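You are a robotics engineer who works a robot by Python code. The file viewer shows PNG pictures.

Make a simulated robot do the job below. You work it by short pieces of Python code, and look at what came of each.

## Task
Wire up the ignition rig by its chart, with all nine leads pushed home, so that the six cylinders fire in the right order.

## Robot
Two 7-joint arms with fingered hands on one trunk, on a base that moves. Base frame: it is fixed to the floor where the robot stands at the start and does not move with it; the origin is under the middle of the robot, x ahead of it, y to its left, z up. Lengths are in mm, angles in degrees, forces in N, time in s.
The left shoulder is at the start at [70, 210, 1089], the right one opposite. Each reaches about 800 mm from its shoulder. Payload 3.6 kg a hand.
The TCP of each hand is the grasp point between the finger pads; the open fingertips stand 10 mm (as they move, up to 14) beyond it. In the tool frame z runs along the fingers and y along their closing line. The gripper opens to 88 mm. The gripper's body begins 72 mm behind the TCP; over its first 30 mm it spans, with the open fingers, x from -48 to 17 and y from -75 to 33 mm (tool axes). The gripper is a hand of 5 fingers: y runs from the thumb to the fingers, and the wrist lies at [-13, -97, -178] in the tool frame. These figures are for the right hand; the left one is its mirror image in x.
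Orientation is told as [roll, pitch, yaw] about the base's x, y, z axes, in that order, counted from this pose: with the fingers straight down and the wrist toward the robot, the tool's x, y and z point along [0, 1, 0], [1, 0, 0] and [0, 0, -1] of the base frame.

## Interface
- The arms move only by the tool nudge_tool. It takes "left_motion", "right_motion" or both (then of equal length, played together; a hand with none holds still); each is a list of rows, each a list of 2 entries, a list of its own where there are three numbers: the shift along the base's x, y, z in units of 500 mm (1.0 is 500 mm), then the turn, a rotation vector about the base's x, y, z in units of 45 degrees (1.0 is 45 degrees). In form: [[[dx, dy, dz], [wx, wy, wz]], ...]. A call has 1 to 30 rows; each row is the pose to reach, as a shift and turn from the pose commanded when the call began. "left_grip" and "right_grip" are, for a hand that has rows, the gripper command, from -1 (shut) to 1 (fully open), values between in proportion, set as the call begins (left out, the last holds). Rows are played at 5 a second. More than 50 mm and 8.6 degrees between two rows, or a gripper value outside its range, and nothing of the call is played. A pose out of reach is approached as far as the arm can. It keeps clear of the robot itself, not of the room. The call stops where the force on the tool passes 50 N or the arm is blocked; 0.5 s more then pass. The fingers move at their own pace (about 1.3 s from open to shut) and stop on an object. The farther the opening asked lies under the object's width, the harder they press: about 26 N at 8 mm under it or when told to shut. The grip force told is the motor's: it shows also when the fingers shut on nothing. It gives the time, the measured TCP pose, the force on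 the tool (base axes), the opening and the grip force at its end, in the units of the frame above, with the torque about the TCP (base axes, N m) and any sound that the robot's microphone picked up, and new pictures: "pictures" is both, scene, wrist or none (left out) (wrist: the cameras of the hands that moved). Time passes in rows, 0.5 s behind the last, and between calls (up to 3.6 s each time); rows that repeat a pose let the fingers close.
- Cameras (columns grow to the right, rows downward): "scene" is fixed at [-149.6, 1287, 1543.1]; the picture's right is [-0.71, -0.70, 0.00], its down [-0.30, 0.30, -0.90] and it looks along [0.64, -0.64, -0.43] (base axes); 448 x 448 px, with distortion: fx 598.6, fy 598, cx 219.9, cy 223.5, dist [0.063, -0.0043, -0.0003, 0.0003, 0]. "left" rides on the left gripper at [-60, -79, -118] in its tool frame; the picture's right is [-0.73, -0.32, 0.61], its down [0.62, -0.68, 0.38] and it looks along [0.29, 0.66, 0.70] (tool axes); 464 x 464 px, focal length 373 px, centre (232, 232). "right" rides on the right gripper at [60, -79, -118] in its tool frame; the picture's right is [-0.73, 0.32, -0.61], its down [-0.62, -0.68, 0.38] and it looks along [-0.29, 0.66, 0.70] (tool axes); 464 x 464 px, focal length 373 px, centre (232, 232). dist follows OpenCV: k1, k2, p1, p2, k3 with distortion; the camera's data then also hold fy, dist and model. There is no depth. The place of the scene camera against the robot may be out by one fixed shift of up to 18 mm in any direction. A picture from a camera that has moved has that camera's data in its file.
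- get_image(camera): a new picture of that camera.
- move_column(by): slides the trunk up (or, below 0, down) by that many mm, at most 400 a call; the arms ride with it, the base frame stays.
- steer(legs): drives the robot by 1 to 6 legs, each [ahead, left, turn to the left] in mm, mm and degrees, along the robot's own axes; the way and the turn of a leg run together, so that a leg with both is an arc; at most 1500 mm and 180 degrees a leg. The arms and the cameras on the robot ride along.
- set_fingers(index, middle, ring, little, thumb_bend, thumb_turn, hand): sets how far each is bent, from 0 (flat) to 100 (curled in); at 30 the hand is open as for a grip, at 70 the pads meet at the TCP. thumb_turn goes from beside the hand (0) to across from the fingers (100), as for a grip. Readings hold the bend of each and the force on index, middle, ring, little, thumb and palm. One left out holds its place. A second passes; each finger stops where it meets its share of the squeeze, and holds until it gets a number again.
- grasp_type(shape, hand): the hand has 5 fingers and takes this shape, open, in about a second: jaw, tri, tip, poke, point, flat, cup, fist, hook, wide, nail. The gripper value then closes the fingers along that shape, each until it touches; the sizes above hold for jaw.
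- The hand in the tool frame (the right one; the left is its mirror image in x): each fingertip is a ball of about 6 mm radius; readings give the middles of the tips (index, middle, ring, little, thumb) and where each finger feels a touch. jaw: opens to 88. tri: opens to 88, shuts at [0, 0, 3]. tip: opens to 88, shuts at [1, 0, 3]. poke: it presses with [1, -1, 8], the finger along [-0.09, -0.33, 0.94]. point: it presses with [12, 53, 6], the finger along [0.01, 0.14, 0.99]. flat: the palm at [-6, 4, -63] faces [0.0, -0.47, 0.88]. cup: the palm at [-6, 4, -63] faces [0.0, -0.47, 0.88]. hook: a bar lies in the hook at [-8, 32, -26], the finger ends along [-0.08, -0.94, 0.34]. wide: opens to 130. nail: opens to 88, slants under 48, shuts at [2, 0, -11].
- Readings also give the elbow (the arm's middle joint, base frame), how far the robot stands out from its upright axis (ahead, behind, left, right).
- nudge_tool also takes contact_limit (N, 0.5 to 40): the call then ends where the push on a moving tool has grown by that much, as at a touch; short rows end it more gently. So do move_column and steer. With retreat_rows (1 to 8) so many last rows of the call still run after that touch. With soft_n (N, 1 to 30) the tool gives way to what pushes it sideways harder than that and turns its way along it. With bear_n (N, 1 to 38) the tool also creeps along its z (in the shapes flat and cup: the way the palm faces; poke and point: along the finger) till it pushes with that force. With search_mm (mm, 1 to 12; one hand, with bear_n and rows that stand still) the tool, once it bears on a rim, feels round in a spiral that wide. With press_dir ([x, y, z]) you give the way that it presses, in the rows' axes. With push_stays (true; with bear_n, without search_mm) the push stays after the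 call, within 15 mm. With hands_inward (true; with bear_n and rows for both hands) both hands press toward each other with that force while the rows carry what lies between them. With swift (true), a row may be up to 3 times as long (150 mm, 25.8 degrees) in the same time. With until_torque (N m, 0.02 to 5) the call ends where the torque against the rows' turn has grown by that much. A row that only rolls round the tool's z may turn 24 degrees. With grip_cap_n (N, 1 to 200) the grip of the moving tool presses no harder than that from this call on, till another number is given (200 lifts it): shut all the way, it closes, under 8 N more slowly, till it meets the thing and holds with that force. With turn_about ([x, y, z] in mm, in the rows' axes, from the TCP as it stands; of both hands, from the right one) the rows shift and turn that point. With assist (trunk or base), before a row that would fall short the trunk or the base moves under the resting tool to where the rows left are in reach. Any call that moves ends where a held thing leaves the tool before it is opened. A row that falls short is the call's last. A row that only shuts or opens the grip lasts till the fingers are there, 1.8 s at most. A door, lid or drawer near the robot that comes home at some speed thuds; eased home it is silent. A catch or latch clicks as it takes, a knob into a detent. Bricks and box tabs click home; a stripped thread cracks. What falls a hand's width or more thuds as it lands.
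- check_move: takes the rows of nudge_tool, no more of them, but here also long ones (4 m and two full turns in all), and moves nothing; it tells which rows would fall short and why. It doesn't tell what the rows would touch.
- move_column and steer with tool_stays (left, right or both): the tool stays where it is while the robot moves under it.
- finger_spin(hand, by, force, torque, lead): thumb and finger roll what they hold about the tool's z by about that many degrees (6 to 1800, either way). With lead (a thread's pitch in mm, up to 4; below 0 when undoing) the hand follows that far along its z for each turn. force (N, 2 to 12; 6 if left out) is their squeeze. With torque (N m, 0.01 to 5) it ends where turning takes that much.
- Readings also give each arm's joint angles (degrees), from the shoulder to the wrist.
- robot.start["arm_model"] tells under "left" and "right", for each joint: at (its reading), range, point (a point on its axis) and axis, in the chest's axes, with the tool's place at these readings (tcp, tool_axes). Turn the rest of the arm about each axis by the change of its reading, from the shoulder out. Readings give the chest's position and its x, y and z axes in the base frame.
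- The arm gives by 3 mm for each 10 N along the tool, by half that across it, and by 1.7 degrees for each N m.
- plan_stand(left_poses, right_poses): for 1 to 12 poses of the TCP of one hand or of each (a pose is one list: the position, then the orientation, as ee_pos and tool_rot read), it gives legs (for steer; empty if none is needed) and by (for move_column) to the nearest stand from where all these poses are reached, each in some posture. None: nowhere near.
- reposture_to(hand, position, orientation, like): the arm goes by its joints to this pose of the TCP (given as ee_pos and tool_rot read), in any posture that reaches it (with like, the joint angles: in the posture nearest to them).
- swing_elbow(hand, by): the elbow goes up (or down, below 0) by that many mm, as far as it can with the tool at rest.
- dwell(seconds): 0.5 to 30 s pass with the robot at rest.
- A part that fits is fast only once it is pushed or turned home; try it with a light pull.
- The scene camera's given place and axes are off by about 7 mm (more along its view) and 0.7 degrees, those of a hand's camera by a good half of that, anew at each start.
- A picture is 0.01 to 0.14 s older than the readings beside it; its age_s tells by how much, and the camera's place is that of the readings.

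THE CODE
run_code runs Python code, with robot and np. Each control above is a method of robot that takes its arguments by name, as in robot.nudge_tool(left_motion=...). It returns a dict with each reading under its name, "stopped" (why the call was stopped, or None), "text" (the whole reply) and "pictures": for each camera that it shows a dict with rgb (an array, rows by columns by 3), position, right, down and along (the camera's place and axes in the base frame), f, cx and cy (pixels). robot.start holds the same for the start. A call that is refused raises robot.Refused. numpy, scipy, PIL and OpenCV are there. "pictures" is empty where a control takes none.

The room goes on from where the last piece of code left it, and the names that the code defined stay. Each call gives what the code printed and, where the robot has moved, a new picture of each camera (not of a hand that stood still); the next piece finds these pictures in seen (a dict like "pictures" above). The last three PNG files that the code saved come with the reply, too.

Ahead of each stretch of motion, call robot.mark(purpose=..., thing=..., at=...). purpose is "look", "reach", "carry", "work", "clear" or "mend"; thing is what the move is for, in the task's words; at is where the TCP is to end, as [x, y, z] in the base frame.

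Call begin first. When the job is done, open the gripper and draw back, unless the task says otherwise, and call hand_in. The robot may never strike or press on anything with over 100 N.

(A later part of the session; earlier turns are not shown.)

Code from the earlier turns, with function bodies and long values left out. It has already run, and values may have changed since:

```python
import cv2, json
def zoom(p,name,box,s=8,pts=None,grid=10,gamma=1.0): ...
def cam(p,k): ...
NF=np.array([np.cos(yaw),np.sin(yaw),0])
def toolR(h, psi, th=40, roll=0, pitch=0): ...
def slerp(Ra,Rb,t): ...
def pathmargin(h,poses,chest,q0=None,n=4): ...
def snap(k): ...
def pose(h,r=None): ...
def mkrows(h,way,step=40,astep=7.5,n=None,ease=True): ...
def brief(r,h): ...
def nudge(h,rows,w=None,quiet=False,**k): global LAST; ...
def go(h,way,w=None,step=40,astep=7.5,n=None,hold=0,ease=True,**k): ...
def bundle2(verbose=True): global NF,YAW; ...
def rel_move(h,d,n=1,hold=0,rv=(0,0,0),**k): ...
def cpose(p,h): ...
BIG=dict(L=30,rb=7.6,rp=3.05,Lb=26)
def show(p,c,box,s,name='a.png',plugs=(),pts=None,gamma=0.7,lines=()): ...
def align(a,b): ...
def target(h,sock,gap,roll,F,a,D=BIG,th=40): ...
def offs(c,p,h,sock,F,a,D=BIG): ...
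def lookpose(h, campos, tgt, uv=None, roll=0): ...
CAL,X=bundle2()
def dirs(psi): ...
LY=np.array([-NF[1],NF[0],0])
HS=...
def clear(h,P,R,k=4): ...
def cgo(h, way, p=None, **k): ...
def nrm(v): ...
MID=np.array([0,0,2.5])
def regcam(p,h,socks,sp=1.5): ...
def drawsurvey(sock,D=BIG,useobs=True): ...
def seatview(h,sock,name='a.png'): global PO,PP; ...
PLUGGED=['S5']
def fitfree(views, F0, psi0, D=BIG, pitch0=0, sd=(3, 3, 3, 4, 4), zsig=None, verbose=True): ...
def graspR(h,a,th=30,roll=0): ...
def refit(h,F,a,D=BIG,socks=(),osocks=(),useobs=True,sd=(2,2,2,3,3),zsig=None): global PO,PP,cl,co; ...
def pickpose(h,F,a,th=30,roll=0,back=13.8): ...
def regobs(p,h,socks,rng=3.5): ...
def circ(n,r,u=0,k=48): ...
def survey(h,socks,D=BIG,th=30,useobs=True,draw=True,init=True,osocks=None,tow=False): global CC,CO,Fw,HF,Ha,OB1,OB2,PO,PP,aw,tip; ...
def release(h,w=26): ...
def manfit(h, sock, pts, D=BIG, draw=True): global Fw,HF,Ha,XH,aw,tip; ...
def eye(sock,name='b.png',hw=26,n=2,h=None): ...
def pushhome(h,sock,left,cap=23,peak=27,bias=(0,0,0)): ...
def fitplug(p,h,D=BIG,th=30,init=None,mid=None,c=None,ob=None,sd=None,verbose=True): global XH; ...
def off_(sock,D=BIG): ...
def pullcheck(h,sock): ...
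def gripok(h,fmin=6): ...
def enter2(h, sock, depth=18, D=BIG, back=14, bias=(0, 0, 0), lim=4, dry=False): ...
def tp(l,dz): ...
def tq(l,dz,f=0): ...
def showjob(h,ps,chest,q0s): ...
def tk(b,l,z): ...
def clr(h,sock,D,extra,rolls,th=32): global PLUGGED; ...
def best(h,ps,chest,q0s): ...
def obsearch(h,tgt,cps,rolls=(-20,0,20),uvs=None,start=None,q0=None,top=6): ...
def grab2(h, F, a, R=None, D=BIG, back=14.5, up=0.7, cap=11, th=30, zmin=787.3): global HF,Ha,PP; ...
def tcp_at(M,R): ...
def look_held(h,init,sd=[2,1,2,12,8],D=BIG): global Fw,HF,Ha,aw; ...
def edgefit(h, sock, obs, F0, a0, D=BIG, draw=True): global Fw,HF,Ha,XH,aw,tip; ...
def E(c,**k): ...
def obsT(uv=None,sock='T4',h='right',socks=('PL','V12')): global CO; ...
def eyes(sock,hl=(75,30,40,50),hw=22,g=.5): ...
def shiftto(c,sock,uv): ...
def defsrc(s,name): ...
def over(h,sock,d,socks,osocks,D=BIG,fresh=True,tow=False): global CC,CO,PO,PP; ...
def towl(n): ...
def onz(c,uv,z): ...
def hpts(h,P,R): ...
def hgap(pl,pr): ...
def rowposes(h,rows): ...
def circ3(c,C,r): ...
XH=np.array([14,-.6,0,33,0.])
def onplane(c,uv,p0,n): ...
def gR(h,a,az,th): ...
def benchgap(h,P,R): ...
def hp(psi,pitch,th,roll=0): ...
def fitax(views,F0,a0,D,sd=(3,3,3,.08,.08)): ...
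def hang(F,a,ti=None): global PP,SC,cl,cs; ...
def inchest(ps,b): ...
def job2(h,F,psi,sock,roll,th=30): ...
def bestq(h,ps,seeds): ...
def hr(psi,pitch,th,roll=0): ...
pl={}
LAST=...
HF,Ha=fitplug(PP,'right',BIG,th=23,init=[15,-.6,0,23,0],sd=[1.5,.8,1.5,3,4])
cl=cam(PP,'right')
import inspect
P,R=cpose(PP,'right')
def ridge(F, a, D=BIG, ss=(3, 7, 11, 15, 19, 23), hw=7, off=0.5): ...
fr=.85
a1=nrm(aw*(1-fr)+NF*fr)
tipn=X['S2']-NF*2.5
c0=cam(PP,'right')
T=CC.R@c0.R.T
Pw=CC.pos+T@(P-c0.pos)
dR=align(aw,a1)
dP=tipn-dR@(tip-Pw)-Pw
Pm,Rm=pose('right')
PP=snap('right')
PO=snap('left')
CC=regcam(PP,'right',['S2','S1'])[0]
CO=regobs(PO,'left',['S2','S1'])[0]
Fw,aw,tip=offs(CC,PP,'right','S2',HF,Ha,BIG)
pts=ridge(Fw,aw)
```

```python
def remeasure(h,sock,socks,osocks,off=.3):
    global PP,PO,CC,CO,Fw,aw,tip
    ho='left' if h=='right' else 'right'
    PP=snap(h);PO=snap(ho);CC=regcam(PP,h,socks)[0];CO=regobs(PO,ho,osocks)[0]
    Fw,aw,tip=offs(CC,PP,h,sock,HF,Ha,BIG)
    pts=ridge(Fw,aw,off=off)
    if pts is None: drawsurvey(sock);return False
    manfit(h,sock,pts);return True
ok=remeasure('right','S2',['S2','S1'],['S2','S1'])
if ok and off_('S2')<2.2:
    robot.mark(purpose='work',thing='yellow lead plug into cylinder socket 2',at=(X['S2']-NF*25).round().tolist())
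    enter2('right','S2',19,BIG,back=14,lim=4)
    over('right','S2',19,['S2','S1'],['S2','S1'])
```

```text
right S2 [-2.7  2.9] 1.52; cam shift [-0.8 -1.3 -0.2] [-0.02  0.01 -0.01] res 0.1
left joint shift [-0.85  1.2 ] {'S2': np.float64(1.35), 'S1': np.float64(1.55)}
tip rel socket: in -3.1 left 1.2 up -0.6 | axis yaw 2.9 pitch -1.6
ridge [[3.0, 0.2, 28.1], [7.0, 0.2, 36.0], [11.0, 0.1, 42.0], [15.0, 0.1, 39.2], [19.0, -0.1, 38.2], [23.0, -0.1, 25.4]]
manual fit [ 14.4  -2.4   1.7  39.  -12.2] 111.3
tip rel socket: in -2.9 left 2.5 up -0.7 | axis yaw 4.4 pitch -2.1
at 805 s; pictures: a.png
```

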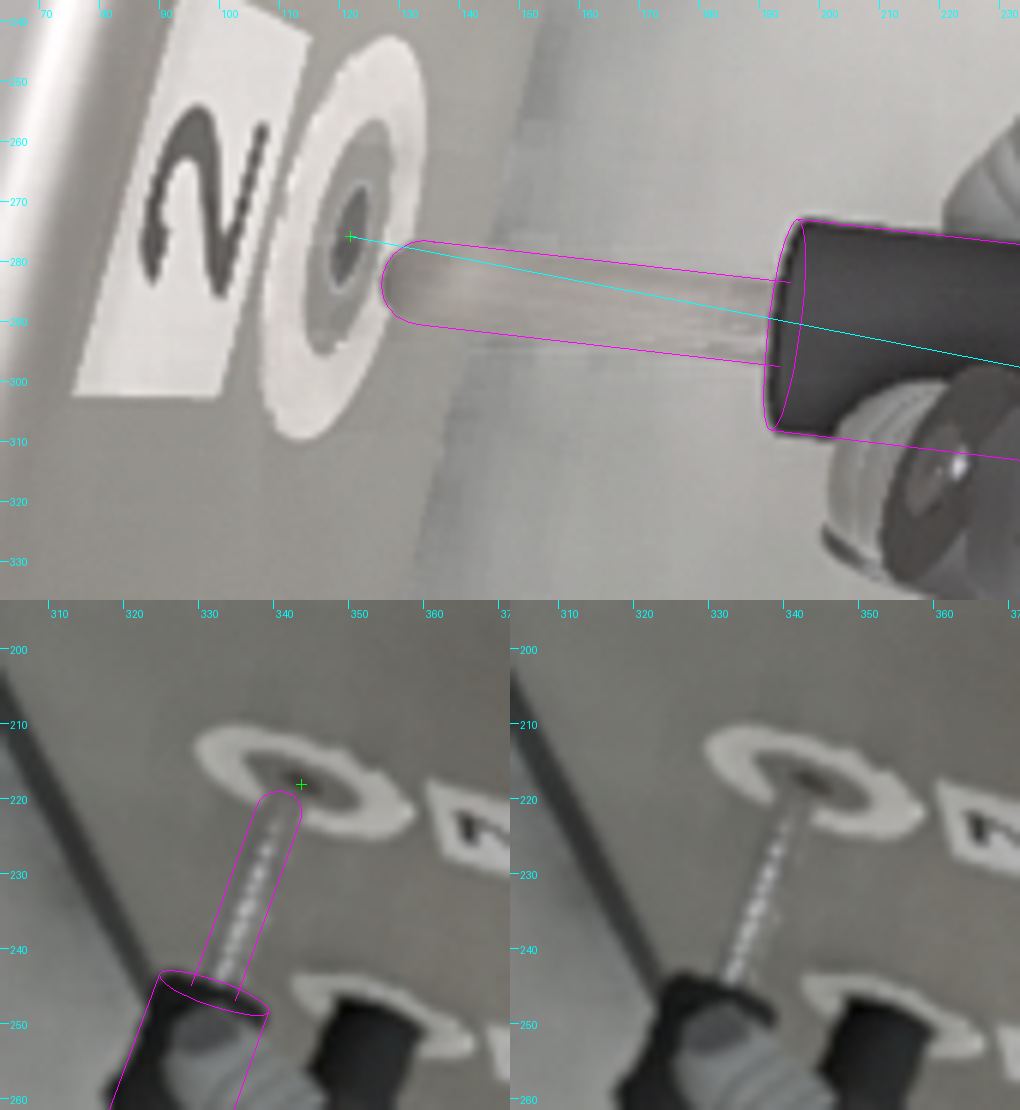

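```python
ok=remeasure('right','S2',['S2','S1'],['S2','S1'])
if ok and off_('S2')<5.5:
    robot.mark(purpose='work',thing='yellow lead plug into cylinder socket 2',at=(X['S2']-NF*25).round().tolist())
    enter2('right','S2',19,BIG,back=14,lim=4,bias=-LY*.3)
    over('right','S2',19,['S2','S1'],['S2','S1'])
```

```text
right S2 [-2.5  2.9] 1.58; cam shift [-0.7 -1.3 -0.2] [-0.02  0.01 -0.01] res 0.1
left joint shift [-0.9  1.2] {'S2': np.float64(1.4), 'S1': np.float64(1.63)}
tip rel socket: in -3.0 left 2.5 up -0.7 | axis yaw 4.4 pitch -2.1
ridge [[3.0, 0.1, 26.4], [7.0, 0.1, 35.9], [11.0, -0.0, 39.2], [15.0, -0.0, 56.5], [19.0, -0.1, 40.7], [23.0, -0.2, 28.7]]
manual fit [ 14.5  -2.4   1.7  40.1 -13.3] 114.2
tip rel socket: in -2.9 left 3.7 up -0.9 | axis yaw 5.9 pitch -2.4
stop: stopped in row 8 (right hand): the force on the tool changed by as much as was asked; the commanded pose now lies on the row's line, as far along as the tool got | t 811.6 pos [849.5, 547.5, 840.3] rot [29.0, 30.7, -103.6] F [1.9, 0.1, -0.1] T [-0.05, -0.02, 0.04] w 8.6 gf 7.9
  J [85.3, 24.8, -108.4, 71.4, -114.3, 68.2, -3.5] tips [0.6, 9.5, 4.2] [0.4, -12.1, 2.1] ff [8.1, 0.1, 0.0, 0.1, 7.7, 0.0]
  > right_touch: [[0.6, 6.9, 2.9], -, -, -, [0.4, -8.0, 2.2]]
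  > right joints allow a turn about the tool's z of: [320.0, -70.0]
  > stopped in row 8 (right hand): the force on the tool changed by as much as was asked; the commanded pose now lies on the row's line, as far along as the tool got
right S2 [-0.3  1.8] 1.20; cam shift [-0.  -0.7  0. ] [-0.01  0.   -0.  ] res 0.0
left joint shift [-0.95  1.7 ] {'S2': np.float64(1.06), 'S1': np.float64(1.6)}
at 812 s; pictures: scene, right, a.png, b.png, c.png
```

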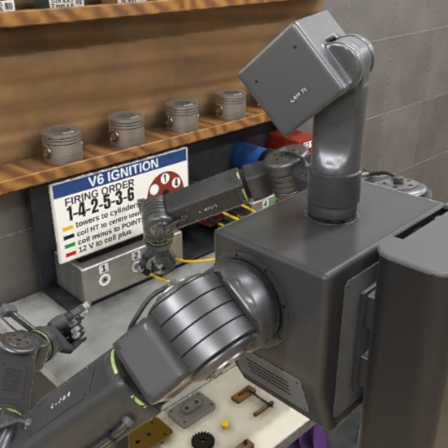

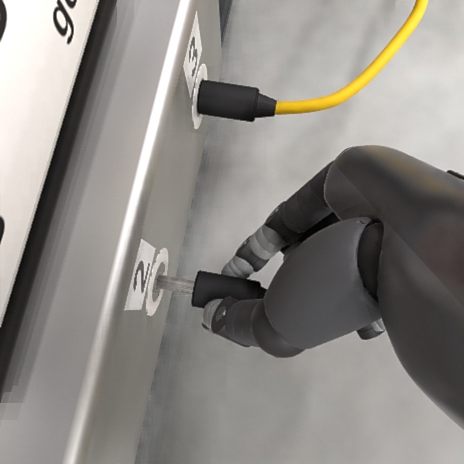

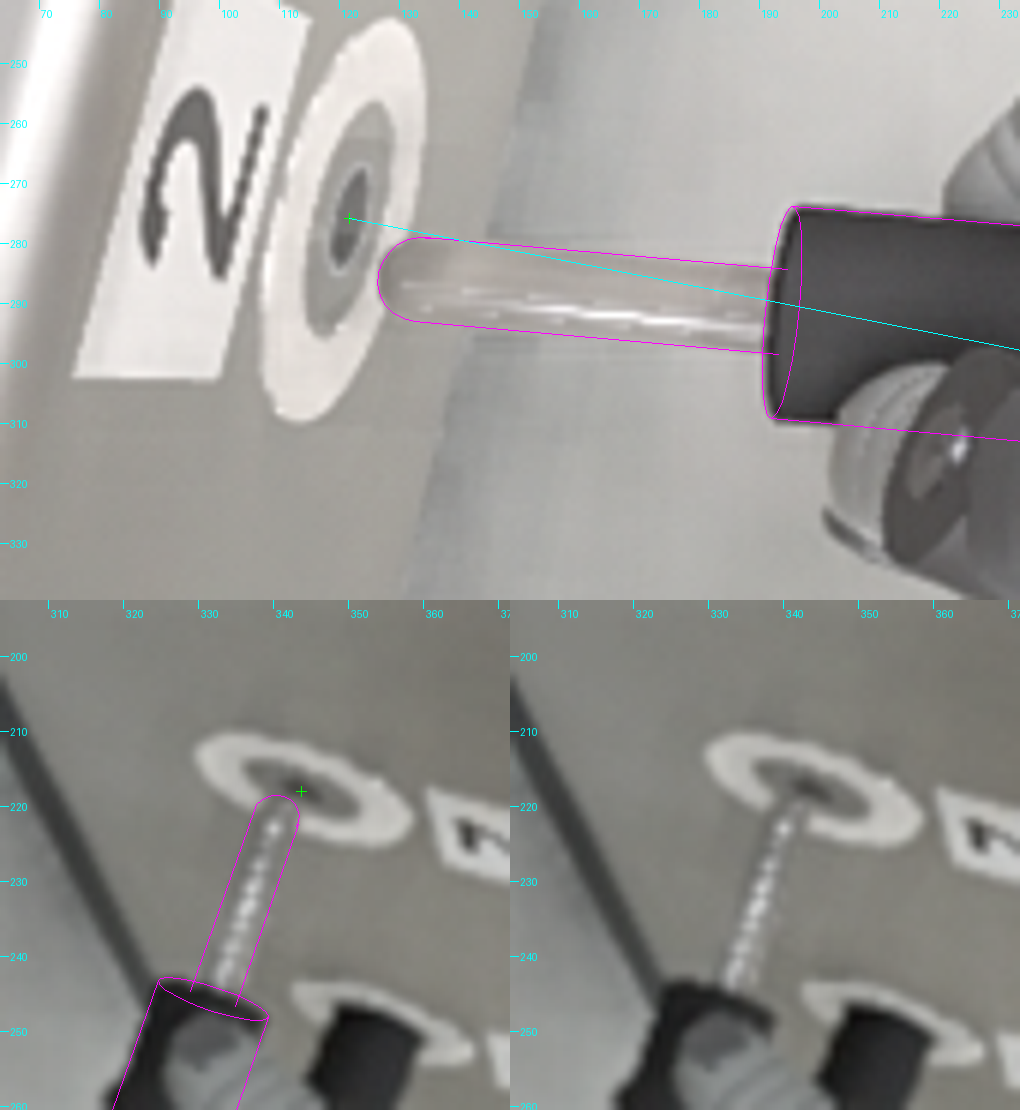

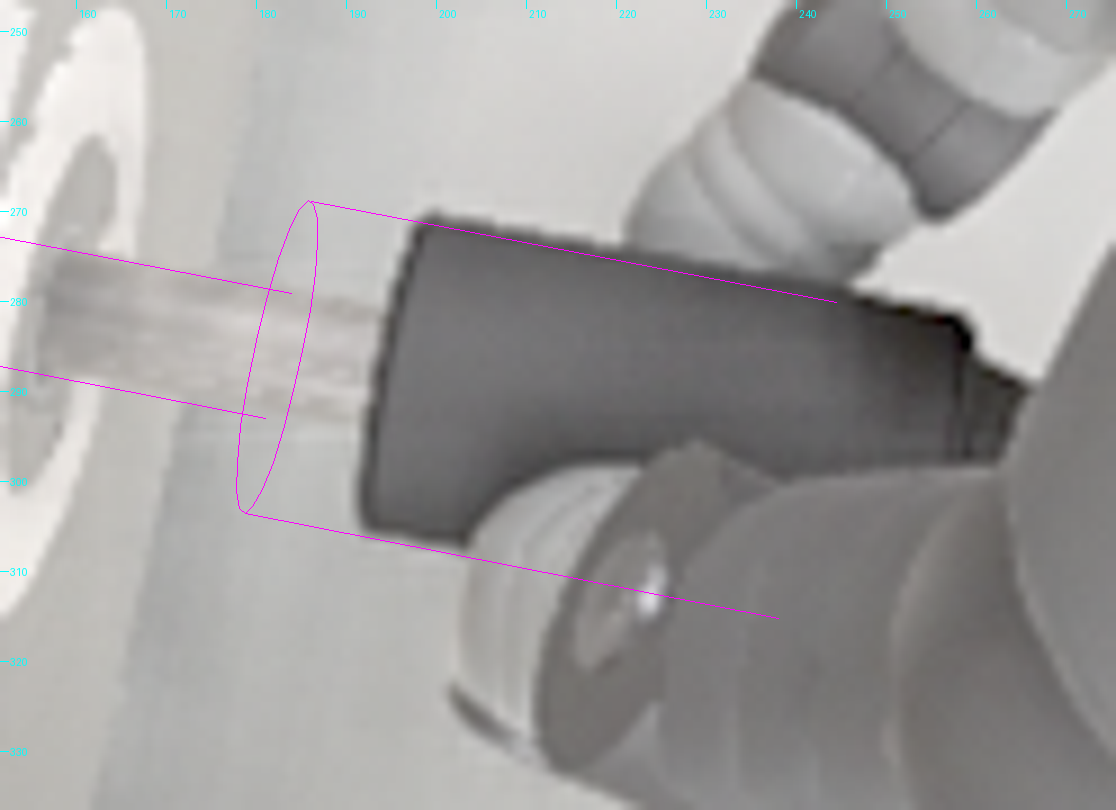

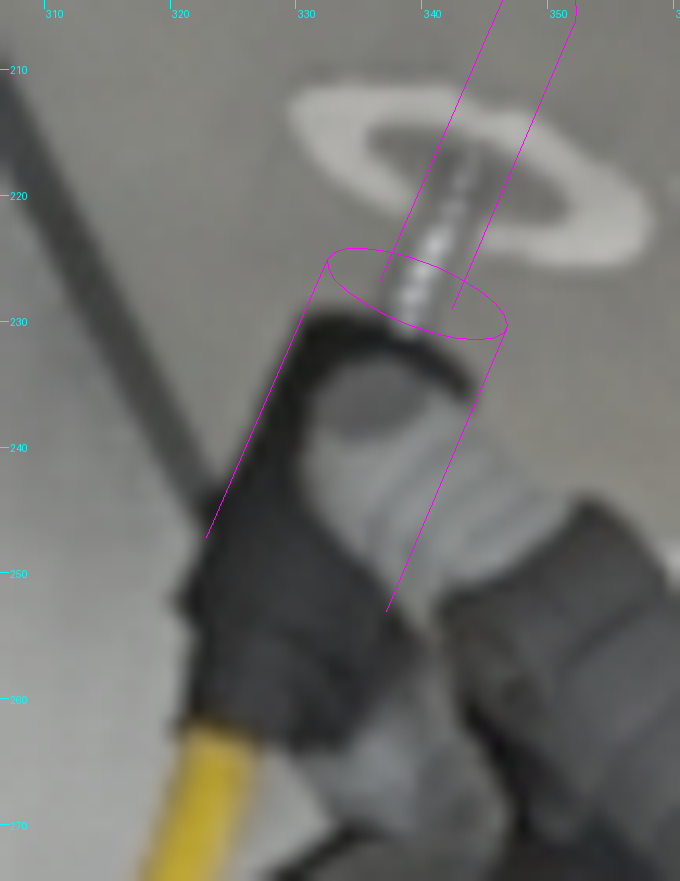

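```python
robot.mark(purpose='work',thing='push the yellow plug home in cylinder socket 2',at=(X['S2']-NF*14).round().tolist())
print(pushhome('right','S2',17,cap=23,bias=LY*2))
```

```text
stop: None | t 814.0 pos [870.4, 546.4, 839.4] rot [28.6, 30.4, -103.8] F [-16.9, -1.0, 1.1] T [0.02, 0.08, -0.05] w 6.1 gf 22.8
  J [83.9, 20.4, -107.2, 60.8, -111.7, 66.9, -10.0] tips [0.6, 9.5, 4.2] [-3.2, -10.7, 2.3] ff [23.8, 0.1, 0.0, 0.0, 23.1, 0.0]
  > right_touch: [[-0.2, 8.4, 4.4], -, -, -, [-2.6, -7.2, 1.5]]
  > right joints allow a turn about the tool's z of: [50.0, -70.0]
  > heard: snap
True
at 814 s; pictures: scene, right, a.png
```

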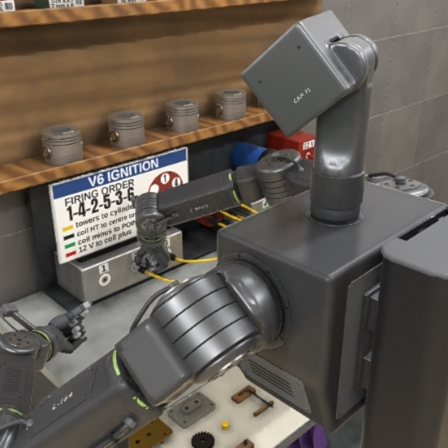

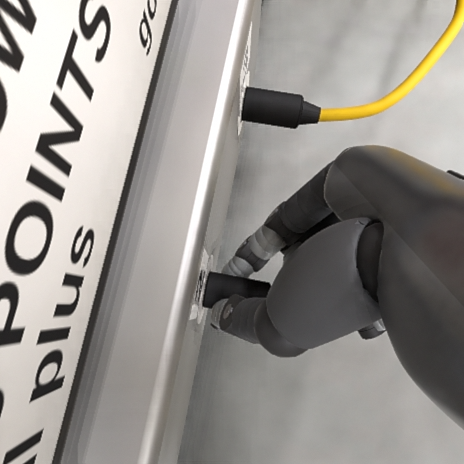

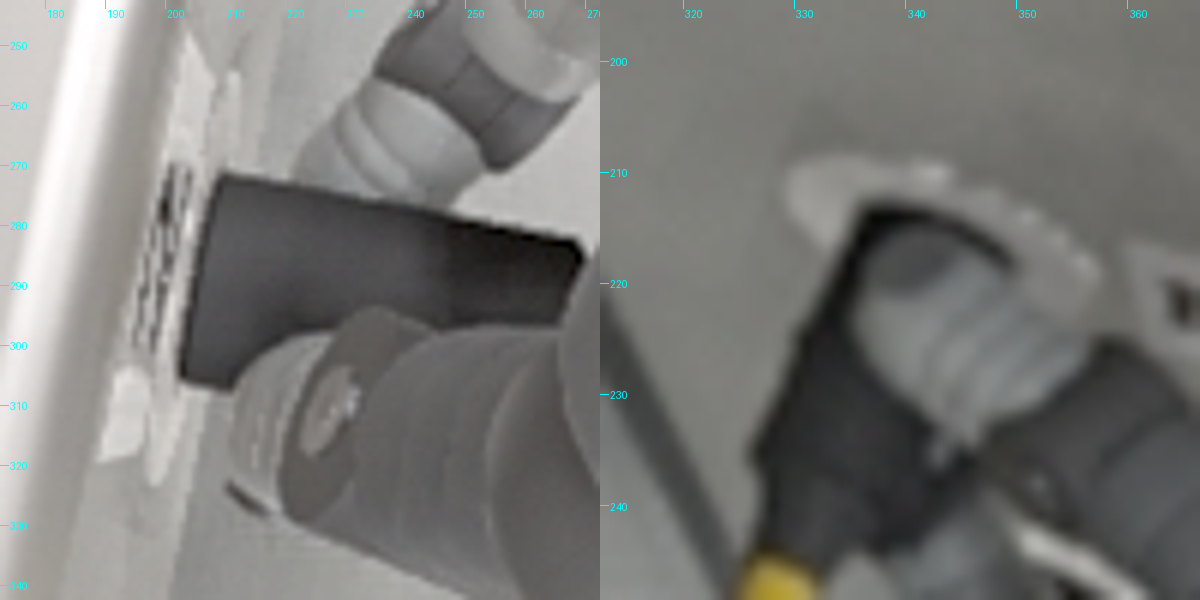

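```python
pullcheck('right','S2');seatview('right','S2');brief(LAST,'right')
```

```text
pull 2.3 N False [865.5, 546.8, 840.3] []
stop: None | t 815.5 pos [865.5, 546.8, 840.3] rot [29.3, 30.6, -103.5] F [2.3, -1.2, 2.1] T [-0.06, -0.04, 0.08] w 5.8 gf 22.8
  J [84.4, 22.0, -107.6, 64.8, -113.2, 67.2, -7.3] tips [0.5, 9.9, 4.3] [1.1, -10.2, 1.7] ff [23.2, 0.0, 0.0, 0.0, 23.5, 0.1]
  > right_touch: [[1.5, 7.5, 4.0], -, -, -, [0.2, -8.2, 3.3]]
  > right joints allow a turn about the tool's z of: [90.0, -70.0]
at 815 s; pictures: scene, right, a.png
```

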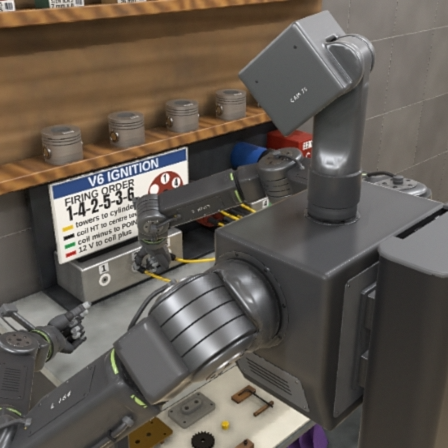

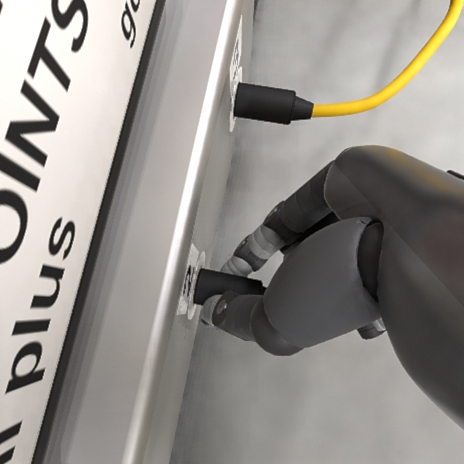

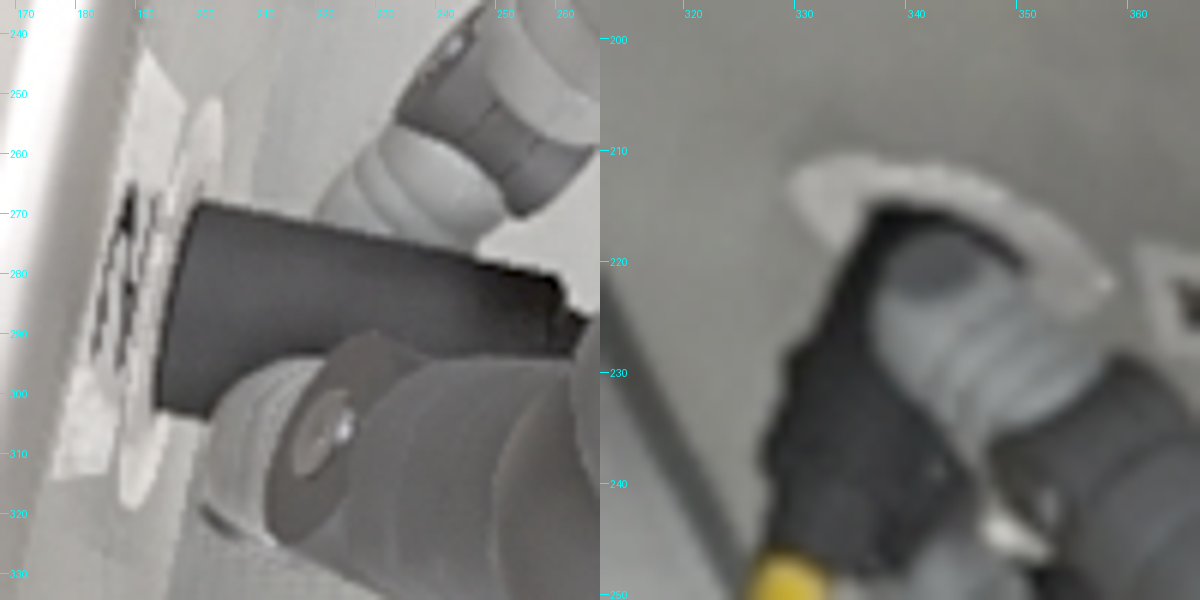

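```python
PLUGGED.append('S2')
PO=snap('left');co=cam(PO,'left')
print(pl['Aa'],pl['Ab'])
print(co.proj(np.array([668,756,788.])),co.proj(np.array([632,777,788.])))
print(pose('left'),LAST['left_joint angles'],LAST['chest position'],LAST['trunk travel left (down, up)'])
zoom(PO,'a.png',(0,300,464,464),3,grid=20)
```

```text
(array([667.72207324, 755.97633317, 788.2       ]), np.float64(61.90384172409363)) (array([631.72714789, 777.28859067, 788.2       ]), np.float64(64.75768138048824))
[ 44.88234983 390.97155457] [-30.70000385 464.04556012]
(array([756. , 773.7, 879.9]), array([[-0.80686564,  0.58916407,  0.04305264],
       [-0.17511237, -0.16894008, -0.96994583],
       [-0.56418392, -0.79015501,  0.23948186]])) [35.8, 38.1, -51.3, 82.5, 120.5, -34.6, 67.1] [192.0, 713.3, 1154.6] [-691.0, 249.0]
at 815 s; pictures: a.png
```

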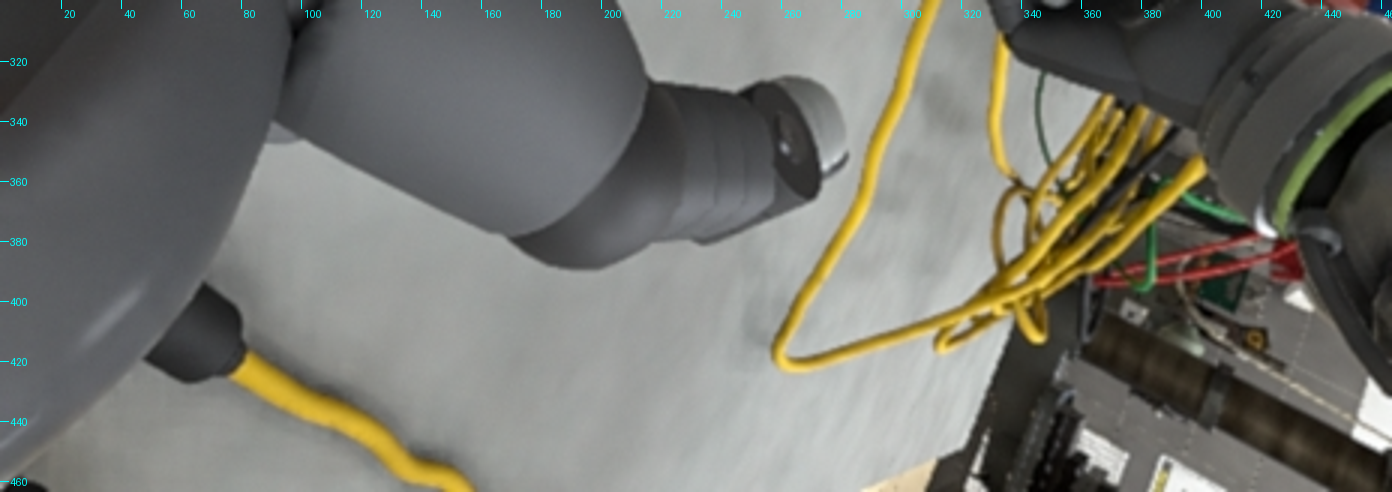

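```python
FA=pl['Aa'][0].copy();aA=dirs(pl['Aa'][1])[0]
chest=np.array(LAST['chest position']);qR=LAST['right_joint angles'];qL=LAST['left_joint angles']
Pr,Rr=pose('right')
for th in(23,28):
  for roll in(0,10):
    Pk,Rk=pickpose('right',FA,aA,th=th,roll=roll,back=14.8)
    R1=toolR('right',YAW,30,30);P1=X['S1']-NF*58-R1@MID
    ps=[(Pr,Rr),(Pr-Rr[:,2]*50,Rr),(Pk+[0,0,70],Rk),(Pk,Rk),(Pk+[0,0,60],Rk),(P1,R1),(P1+NF*44,R1)]
    print(th,roll,Pk.round(),[(round(m),q.astype(int).tolist()) for m,q in pathmargin('right',ps,chest,qR,n=6)][2:])
Pk,Rk=pickpose('right',FA,aA,th=23,roll=0,back=14.8)
for cp in[(748,912,950),(748,1000,950),(780,1000,950),(800,1000,960),(800,960,960),(820,980,940),(780,1030,980)]:
    Pq,Rq=lookpose('left',np.array(cp,float),X['S1']-NF*15,roll=-45)
    m=pathmargin('left',[pose('left'),(Pq,Rq)],chest,qL,n=5)[1]
    print(cp,Pq.round(),'gap pick %.0f hover %.0f S1 %.0f'%(hgap((Pq,Rq),(Pk,Rk)),hgap((Pq,Rq),(Pk+[0,0,60],Rk)),hgap((Pq,Rq),(P1,R1))),round(m[0]),m[1],clear('left',Pq,Rq,2))
```

```text
23 0 [660. 742. 792.] [(11, [103, 6, -129, 114, -136, 70, -17]), (9, [90, 6, -131, 106, -146, 72, -17]), (10, [101, 6, -130, 113, -138, 71, -17]), (16, [89, 16, -115, 75, -113, 65, -1]), (17, [85, 11, -111, 58, -110, 64, -12])]
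23 10 [661. 742. 794.] [(15, [98, 14, -121, 112, -131, 66, -28]), (15, [86, 14, -121, 105, -142, 66, -29]), (15, [97, 14, -121, 112, -133, 66, -28]), (16, [89, 16, -115, 75, -113, 65, -1]), (17, [85, 11, -111, 58, -110, 64, -12])]
28 0 [660. 742. 792.] [(10, [101, 8, -129, 116, -144, 71, -12]), (9, [88, 8, -130, 108, -153, 72, -13]), (9, [99, 8, -130, 115, -145, 72, -12]), (16, [89, 16, -115, 75, -113, 65, -1]), (17, [85, 11, -111, 58, -110, 64, -12])]
28 10 [661. 742. 794.] [(15, [96, 17, -120, 115, -138, 66, -24]), (15, [83, 17, -120, 107, -149, 66, -25]), (14, [94, 17, -120, 114, -140, 67, -24]), (16, [89, 16, -115, 75, -113, 65, -1]), (17, [85, 11, -111, 58, -110, 64, -12])]
(748, 912, 950) [764. 782. 868.] gap pick 78 hover 68 S1 104 35 [ 25.  27. -28.  81.  94. -46.  68.] [(23, 'k4', 'table'), (31, 'k3', 'table')]
(748, 1000, 950) [754. 864. 877.] gap pick 136 hover 116 S1 175 21 [ 25.  32. -22.  73. 111. -60.  52.] [(29, 'k4', 'table'), (37, 'k3', 'table')]
(780, 1000, 950) [775. 865. 876.] gap pick 147 hover 129 S1 176 15 [ 35.  31. -28.  60. 115. -66.  45.] [(28, 'k4', 'table'), (36, 'k3', 'table')]
(800, 1000, 960) [787. 867. 883.] gap pick 158 hover 141 S1 178 11 [ 42.  30. -33.  52. 118. -70.  43.] [(36, 'k4', 'table'), (44, 'k3', 'table')]
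(800, 960, 960) [790. 830. 878.] gap pick 130 hover 118 S1 145 17 [ 40.  28. -33.  58. 112. -64.  48.] [(33, 'k4', 'table'), (41, 'k3', 'table')]
(820, 980, 940) [801. 845. 867.] gap pick 145 hover 136 S1 161 6 [ 48.  22. -34.  35. 118. -75.  34.] [(19, 'k4', 'table'), (27, 'k3', 'table')]
(780, 1030, 980) [771. 898. 900.] gap pick 169 hover 158 S1 202 13 [ 37.  37. -31.  62. 119. -68.  48.] [(55, 'k4', 'table'), (62, 'k3', 'table')]
at 815 s; pictures: none, as the robot has not moved
```

```python
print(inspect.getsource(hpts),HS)
PL_=pose('left')
R1=toolR('right',YAW,30,30);P1=X['S1']-NF*58-R1@MID
ps=[(Pr,Rr),(Pr-Rr[:,2]*50,Rr),(np.array([720,620,880.]),slerp(Rr,Rk,.6)),(Pk+[0,0,60],Rk),(Pk,Rk),(Pk+[5,-10,45],slerp(Rk,R1,.1)),(np.array([745,650,850.]),slerp(Rk,R1,.7)),(P1,R1),(P1+NF*44,R1)]
for i in range(len(ps)-1):
    print(i,[round(hgap(PL_,(ps[i][0]*(1-t)+ps[i+1][0]*t,slerp(ps[i][1],ps[i+1][1],t)))) for t in(0,.25,.5,.75,1)])
```

```text
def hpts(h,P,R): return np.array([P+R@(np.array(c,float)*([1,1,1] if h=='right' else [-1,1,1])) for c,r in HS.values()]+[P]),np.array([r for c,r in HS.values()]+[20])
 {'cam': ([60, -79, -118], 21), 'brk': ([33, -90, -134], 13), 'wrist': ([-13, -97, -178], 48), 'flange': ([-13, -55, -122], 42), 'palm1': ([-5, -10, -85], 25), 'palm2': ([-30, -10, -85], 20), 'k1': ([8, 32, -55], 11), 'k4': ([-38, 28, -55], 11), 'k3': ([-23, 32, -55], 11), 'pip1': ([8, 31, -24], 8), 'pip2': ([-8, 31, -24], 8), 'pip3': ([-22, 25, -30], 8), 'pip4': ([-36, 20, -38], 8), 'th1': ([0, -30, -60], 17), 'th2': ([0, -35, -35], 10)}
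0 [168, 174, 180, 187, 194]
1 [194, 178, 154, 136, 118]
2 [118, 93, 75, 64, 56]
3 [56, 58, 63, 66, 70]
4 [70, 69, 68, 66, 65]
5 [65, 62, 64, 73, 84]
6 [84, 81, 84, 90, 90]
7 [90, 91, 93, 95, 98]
at 815 s; pictures: none, as the robot has not moved
```

```python
robot.mark(purpose='clear',thing='yellow plug in cylinder socket 2',at=(Pr-Rr[:,2]*45).round().tolist())
release('right',24)
Pr,Rr=pose('right')
Pk,Rk=pickpose('right',FA,aA,th=23,roll=0,back=14.8)
way=[(Pr-Rr[:,2]*25,Rr),(Pr-Rr[:,2]*55-NF*10,Rr),(np.array([725,625,890.]),slerp(Rr,Rk,.6)),(Pk+[0,0,55],Rk),(Pk+[0,0,24],Rk)]
rows=mkrows('right',way);print(len(rows),robot.check_move(right_motion=rows)['text'])
robot.mark(purpose='reach',thing='first plug of the yellow lead for cylinder 1',at=(Pk+[0,0,24]).round().tolist())
nudge('right',rows,w=30)
FA,aA=refit('right',FA,aA,BIG,useobs=False,zsig=.3)
```

```text
15 every row is in reach
right fingertips at the last pose, as now bent (base frame): [[678.0, 735.0, 813.0], [647.0, 725.0, 850.0], [638.0, 712.0, 851.0], [632.0, 702.0, 852.0], [645.0, 752.0, 813.0]]
stop: None | t 821.5 pos [660.1, 739.4, 816.4] rot [23.1, 0.1, -28.0] F [0.2, -0.5, -0.2] T [0.03, 0.0, -0.04] w 29.2 gf 0.1
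  J [94.1, 7.3, -128.9, 109.9, -144.1, 72.2, -18.2] tips [-0.3, 21.0, 3.3] [-0.3, -21.2, 3.6] ff [0.1, 0.0, 0.1, 0.0, 0.1, 0.0]
  > right joints allow a turn about the tool's z of: [360.0, -20.0]
plug at [662.  757.5 788.1  66.2  -0.4] score 106.8
body centre in tool [-8.1 -5.2 25.6] axis [ 0.91 -0.07  0.4 ]
at 822 s; pictures: scene, right, a.png
```

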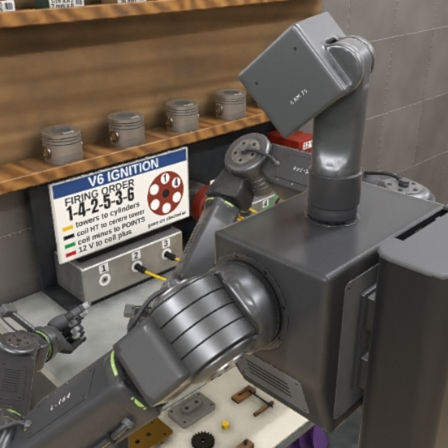

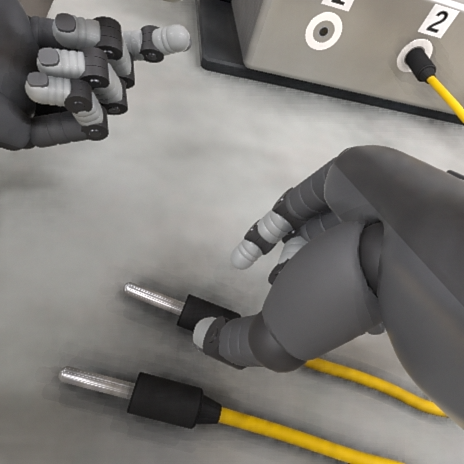

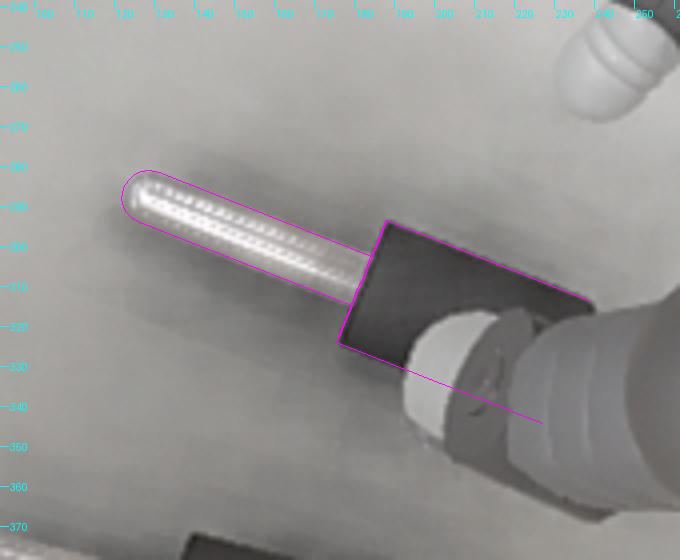

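```python
f=onz(cl,(133,393),788.2);FB,aB=fitfree([(PP,cl)],f,66,BIG,0,(3,3,.5,3,1),zsig=.3)
lf=np.array([-aA[1],aA[0],0]);print('neighbour left by',[round((FB-aB*k-FA)@lf,1) for k in(0,13,26,36)],'ahead',(FB-FA)@aA)
Pk,Rk=pickpose('right',FA,aA,th=23,roll=0,back=14.8)
print(Pk,pathmargin('right',[pose('right'),(Pk,Rk)],np.array(LAST['chest position']),LAST['right_joint angles']))
print(robot.check_move(right_motion=mkrows('right',[(Pk,Rk)]))['text'])
```

```text
plug at [626.4 779.3 788.2  72.   -0.7] score 114.9
neighbour left by [np.float64(41.3), np.float64(40.0), np.float64(38.7), np.float64(37.7)] ahead 5.554041723353736
[655.68261035 743.09716113 791.69229597] [(np.float64(9.669393806893453), array([  95.,    6., -130.,  110., -143.,   71.,  -17.])), (np.float64(10.300092633957064), array([  89.,    8., -129.,  107., -149.,   71.,  -22.]))]
every row is in reach
right fingertips at the last pose, as now bent (base frame): [[676.0, 739.0, 788.0], [645.0, 727.0, 825.0], [636.0, 715.0, 826.0], [631.0, 705.0, 828.0], [638.0, 756.0, 788.0]]
at 822 s; pictures: scene
```

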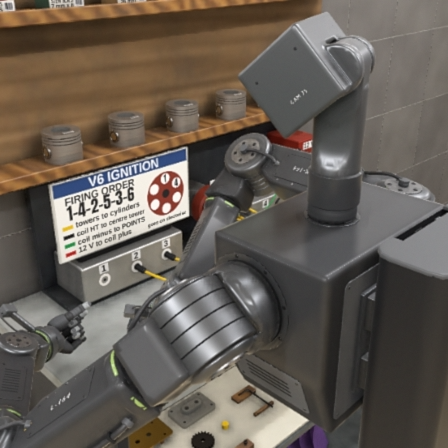

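```python
def down2(h,F,a,th=23,back=14.8,w=None,zmin=787.3):
    R=graspR(h,a,th);Pk=F-a*back-R@(MID+[0,-.6,0]);Pk[2]=zmin
    robot.mark(purpose='reach',thing='plug of the yellow lead for cylinder 1',at=(Pk+[0,0,2]).round().tolist())
    cgo(h,[(Pk+[0,0,10],R),(Pk,R)],p=PP,step=6,contact_limit=2.5,quiet=True,w=w)
    print('down:',LAST['stopped'] is not None,LAST[h+'_ee_pos'],LAST[h+'_wrist_force'],[l for l in LAST['text'].split('\n') if 'touch' in l])
    return LAST[h+'_ee_pos'][2]
def close2(h,th=23,back=14.8,cap=11,up=0,D=BIG):
    global PP,HF,Ha
    fz=LAST[h+'_wrist_force'][2]
    rel_move(h,np.array([0,0,up+max(fz,0)*.25]),n=1,hold=4,w=0,grip_cap_n=cap)
    PP=snap(h);HF,Ha=fitplug(PP,h,D,th=th,init=[back,-.6,0,th,0],sd=[1.5,.8,1.5,3,4])
    P,R=cpose(PP,h);c=cam(PP,h);q=c.proj(P+R@HF);show(PP,c,(q[0]-85,q[1]-70,q[0]+85,q[1]+70),4,'a.png',plugs=[(P+R@HF,R@Ha,D)])
z=down2('right',FA,aA,w=26)
if z<790.6: close2('right')
```

```text
down: True [656.4, 743.5, 790.9] [0.6, 0.2, 1.0] []
at 824 s; pictures: scene, right
```

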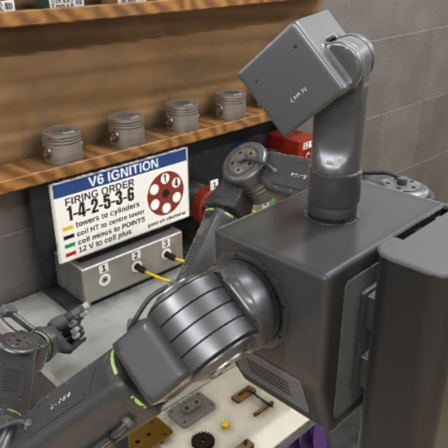

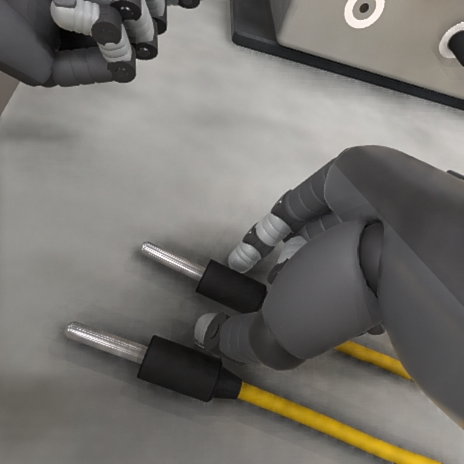

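```python
FA,aA=refit('right',FA,aA,BIG,useobs=False,zsig=.3);print(MID,cpose(PP,'right')[0],LAST['right_fingertips'])
P,R=cpose(PP,'right');print([ (P+R@np.array(t)).round(1) for t in LAST['right_fingertips']])
```

```text
plug at [663.6 757.2 788.2  65.7  -0.8] score 110.2
body centre in tool [-0.5 -0.   2.1] axis [0.92 0.   0.39]
[0.  0.  2.5] [657.93756968 744.55941857 790.46361197] [[-0.1, 19.6, 2.1], [-6.5, -4.2, -39.9], [-20.9, -5.9, -46.6], [-30.6, -6.9, -52.0], [0.3, -18.4, 1.3]]
[array([676.1, 737.2, 788.5]), array([645.5, 726.9, 824.9]), array([637.4, 713.1, 825.6]), array([632. , 703.4, 826.9]), array([641.4, 752.8, 789.4])]
at 824 s; pictures: a.png
```

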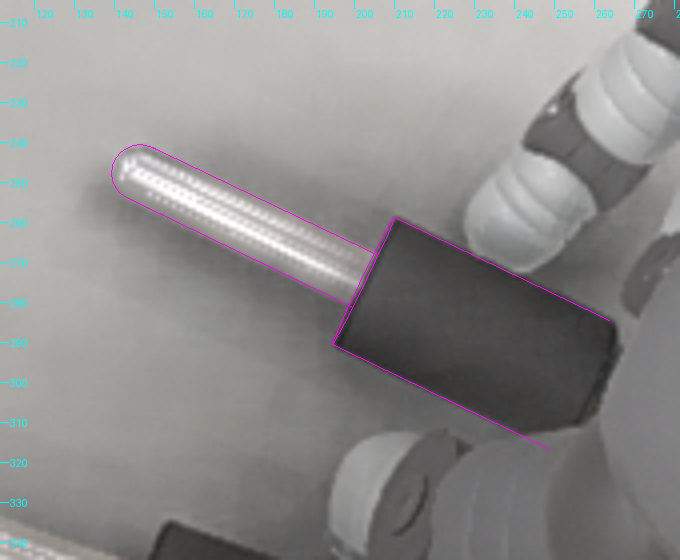

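```python
rel_move('right',-aA*1.2+np.array([0,0,-2.6]),n=2,contact_limit=2.5)
if LAST['right_ee_pos'][2]<790.3: close2('right')
```

```text
stop: stopped in row 2 (right hand): the force on the tool changed by as much as was asked; the commanded pose now lies on the row's line, as far along as the tool got | t 824.7 pos [656.8, 743.3, 791.0] rot [22.3, -0.1, -24.0] F [0.4, -0.3, 0.5] T [0.01, -0.01, -0.01] w 26.1 gf 0.0
  J [90.8, 6.3, -131.1, 107.0, -148.3, 69.2, -19.8] tips [-0.1, 19.6, 2.1] [-0.4, -19.8, 1.8] ff [0.0, 0.0, 0.0, 0.0, 0.1, 0.0]
  > right joints allow a turn about the tool's z of: [360.0, -20.0]
  > stopped in row 2 (right hand): the force on the tool changed by as much as was asked; the commanded pose now lies on the row's line, as far along as the tool got
at 825 s; pictures: scene
```

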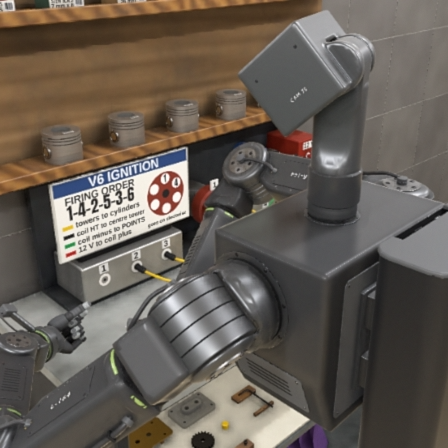

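```python
close2('right',up=-.6)
```

```text
stop: None | t 826.5 pos [656.6, 743.4, 790.6] rot [22.3, 0.0, -24.0] F [-2.0, -0.6, 3.4] T [0.04, 0.02, 0.01] w 9.5 gf 11.1
  J [90.7, 6.3, -131.1, 106.9, -148.4, 69.0, -19.8] tips [1.4, 9.2, 3.4] [1.3, -13.2, 2.9] ff [9.9, 0.0, 0.1, 0.1, 13.0, 0.1]
  > right_touch: [[0.4, 6.6, 2.7], -, -, -, [0.8, -9.8, 4.2]]
  > right joints allow a turn about the tool's z of: [360.0, -20.0]
plug fit [behind,dy,dn,tilt,yaw] [13.5 -2.1  1.6 26.4 -2.7] score [104.8]
at 827 s; pictures: scene, right, a.png
```

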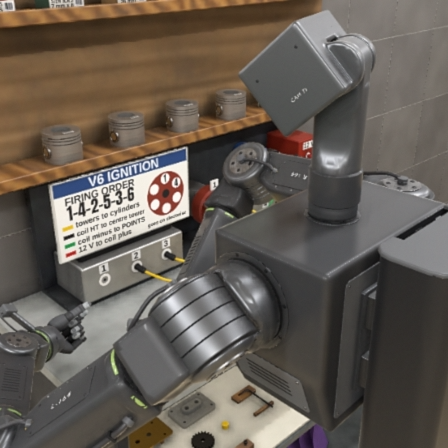

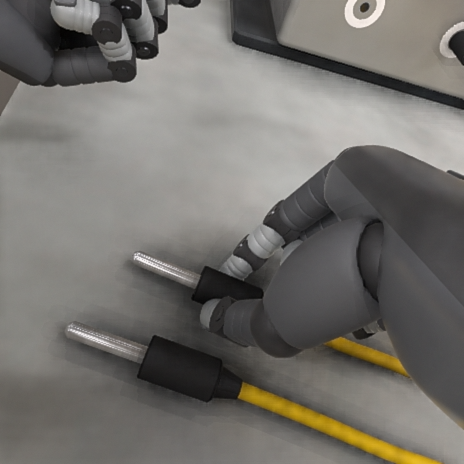

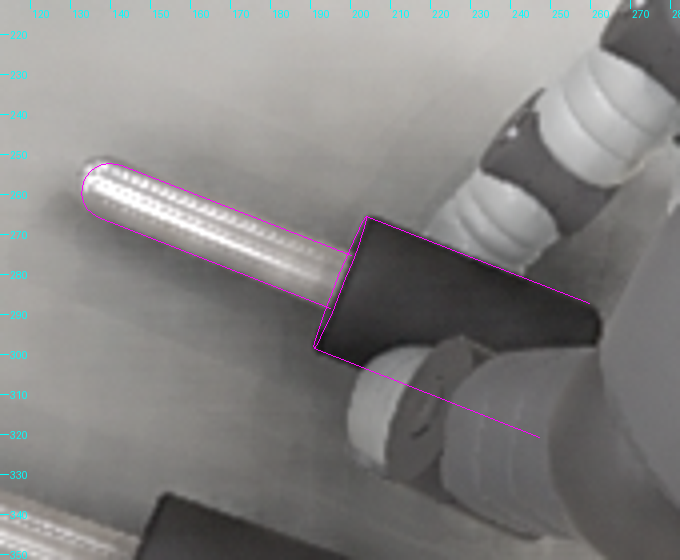

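```python
Pr,Rr=pose('right')
Pt,Rt=target('right','S1',10,30,HF,Ha,BIG,th=27)
way=[(Pr+[0,0,14],Rr),(Pr+[8,-14,42],slerp(Rr,Rt,.12)),(np.array([745,660,846.]),slerp(Rr,Rt,.7)),(Pt-NF*25,Rt),(Pt,Rt)]
rows=mkrows('right',way,step=25,astep=6);print(len(rows),robot.check_move(right_motion=rows)['text'].split('\n')[0],min(hgap(pose('left'),p) for p in rowposes('right',rows)))
robot.mark(purpose='carry',thing='yellow lead plug to cylinder socket 1',at=Pt.round().tolist())
nudge('right',rows)
if gripok('right',4):
    survey('right',['S1'],BIG,th=28,osocks=['S1']);eye('S1','c.png',hw=45)
```

```text
16 every row is in reach 64.8346923696365
stop: None | t 830.4 pos [832.3, 636.6, 839.3] rot [25.2, 29.8, -95.4] F [-0.3, -0.2, -0.5] T [0.01, -0.01, 0.04] w 9.6 gf 5.1
  J [86.9, 14.7, -111.6, 68.8, -108.5, 67.6, -7.9] tips [0.4, 10.5, 3.5] [0.3, -13.3, 1.8] ff [4.8, 0.0, 0.1, 0.0, 4.7, 0.0]
  > right_touch: [[-0.4, 6.7, 2.6], -, -, -, [0.9, -8.4, 2.9]]
  > right joints allow a turn about the tool's z of: [360.0, -70.0]
right S1 [-1.3  2.5] 1.61; cam shift [-0.1 -1.1  0. ] [-0.02  0.   -0.01] res 0.1
left joint shift [0.2  3.45] {'S1': np.float64(1.58)}
plug fit [behind,dy,dn,tilt,yaw] [12.8 -2.4  1.9 27.2 -1.7] score [104.1]
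tip rel socket: in -8.8 left -1.1 up -2.3 | axis yaw -0.5 pitch -0.9
plug fit [behind,dy,dn,tilt,yaw] [12.7 -2.6  1.6 28.  -1.2] score [149.6, 149.8, 149.4]
tip rel socket: in -8.9 left -1.1 up -2.7 | axis yaw -0.6 pitch -1.9
at 831 s; pictures: scene, right, a.png, c.png
```

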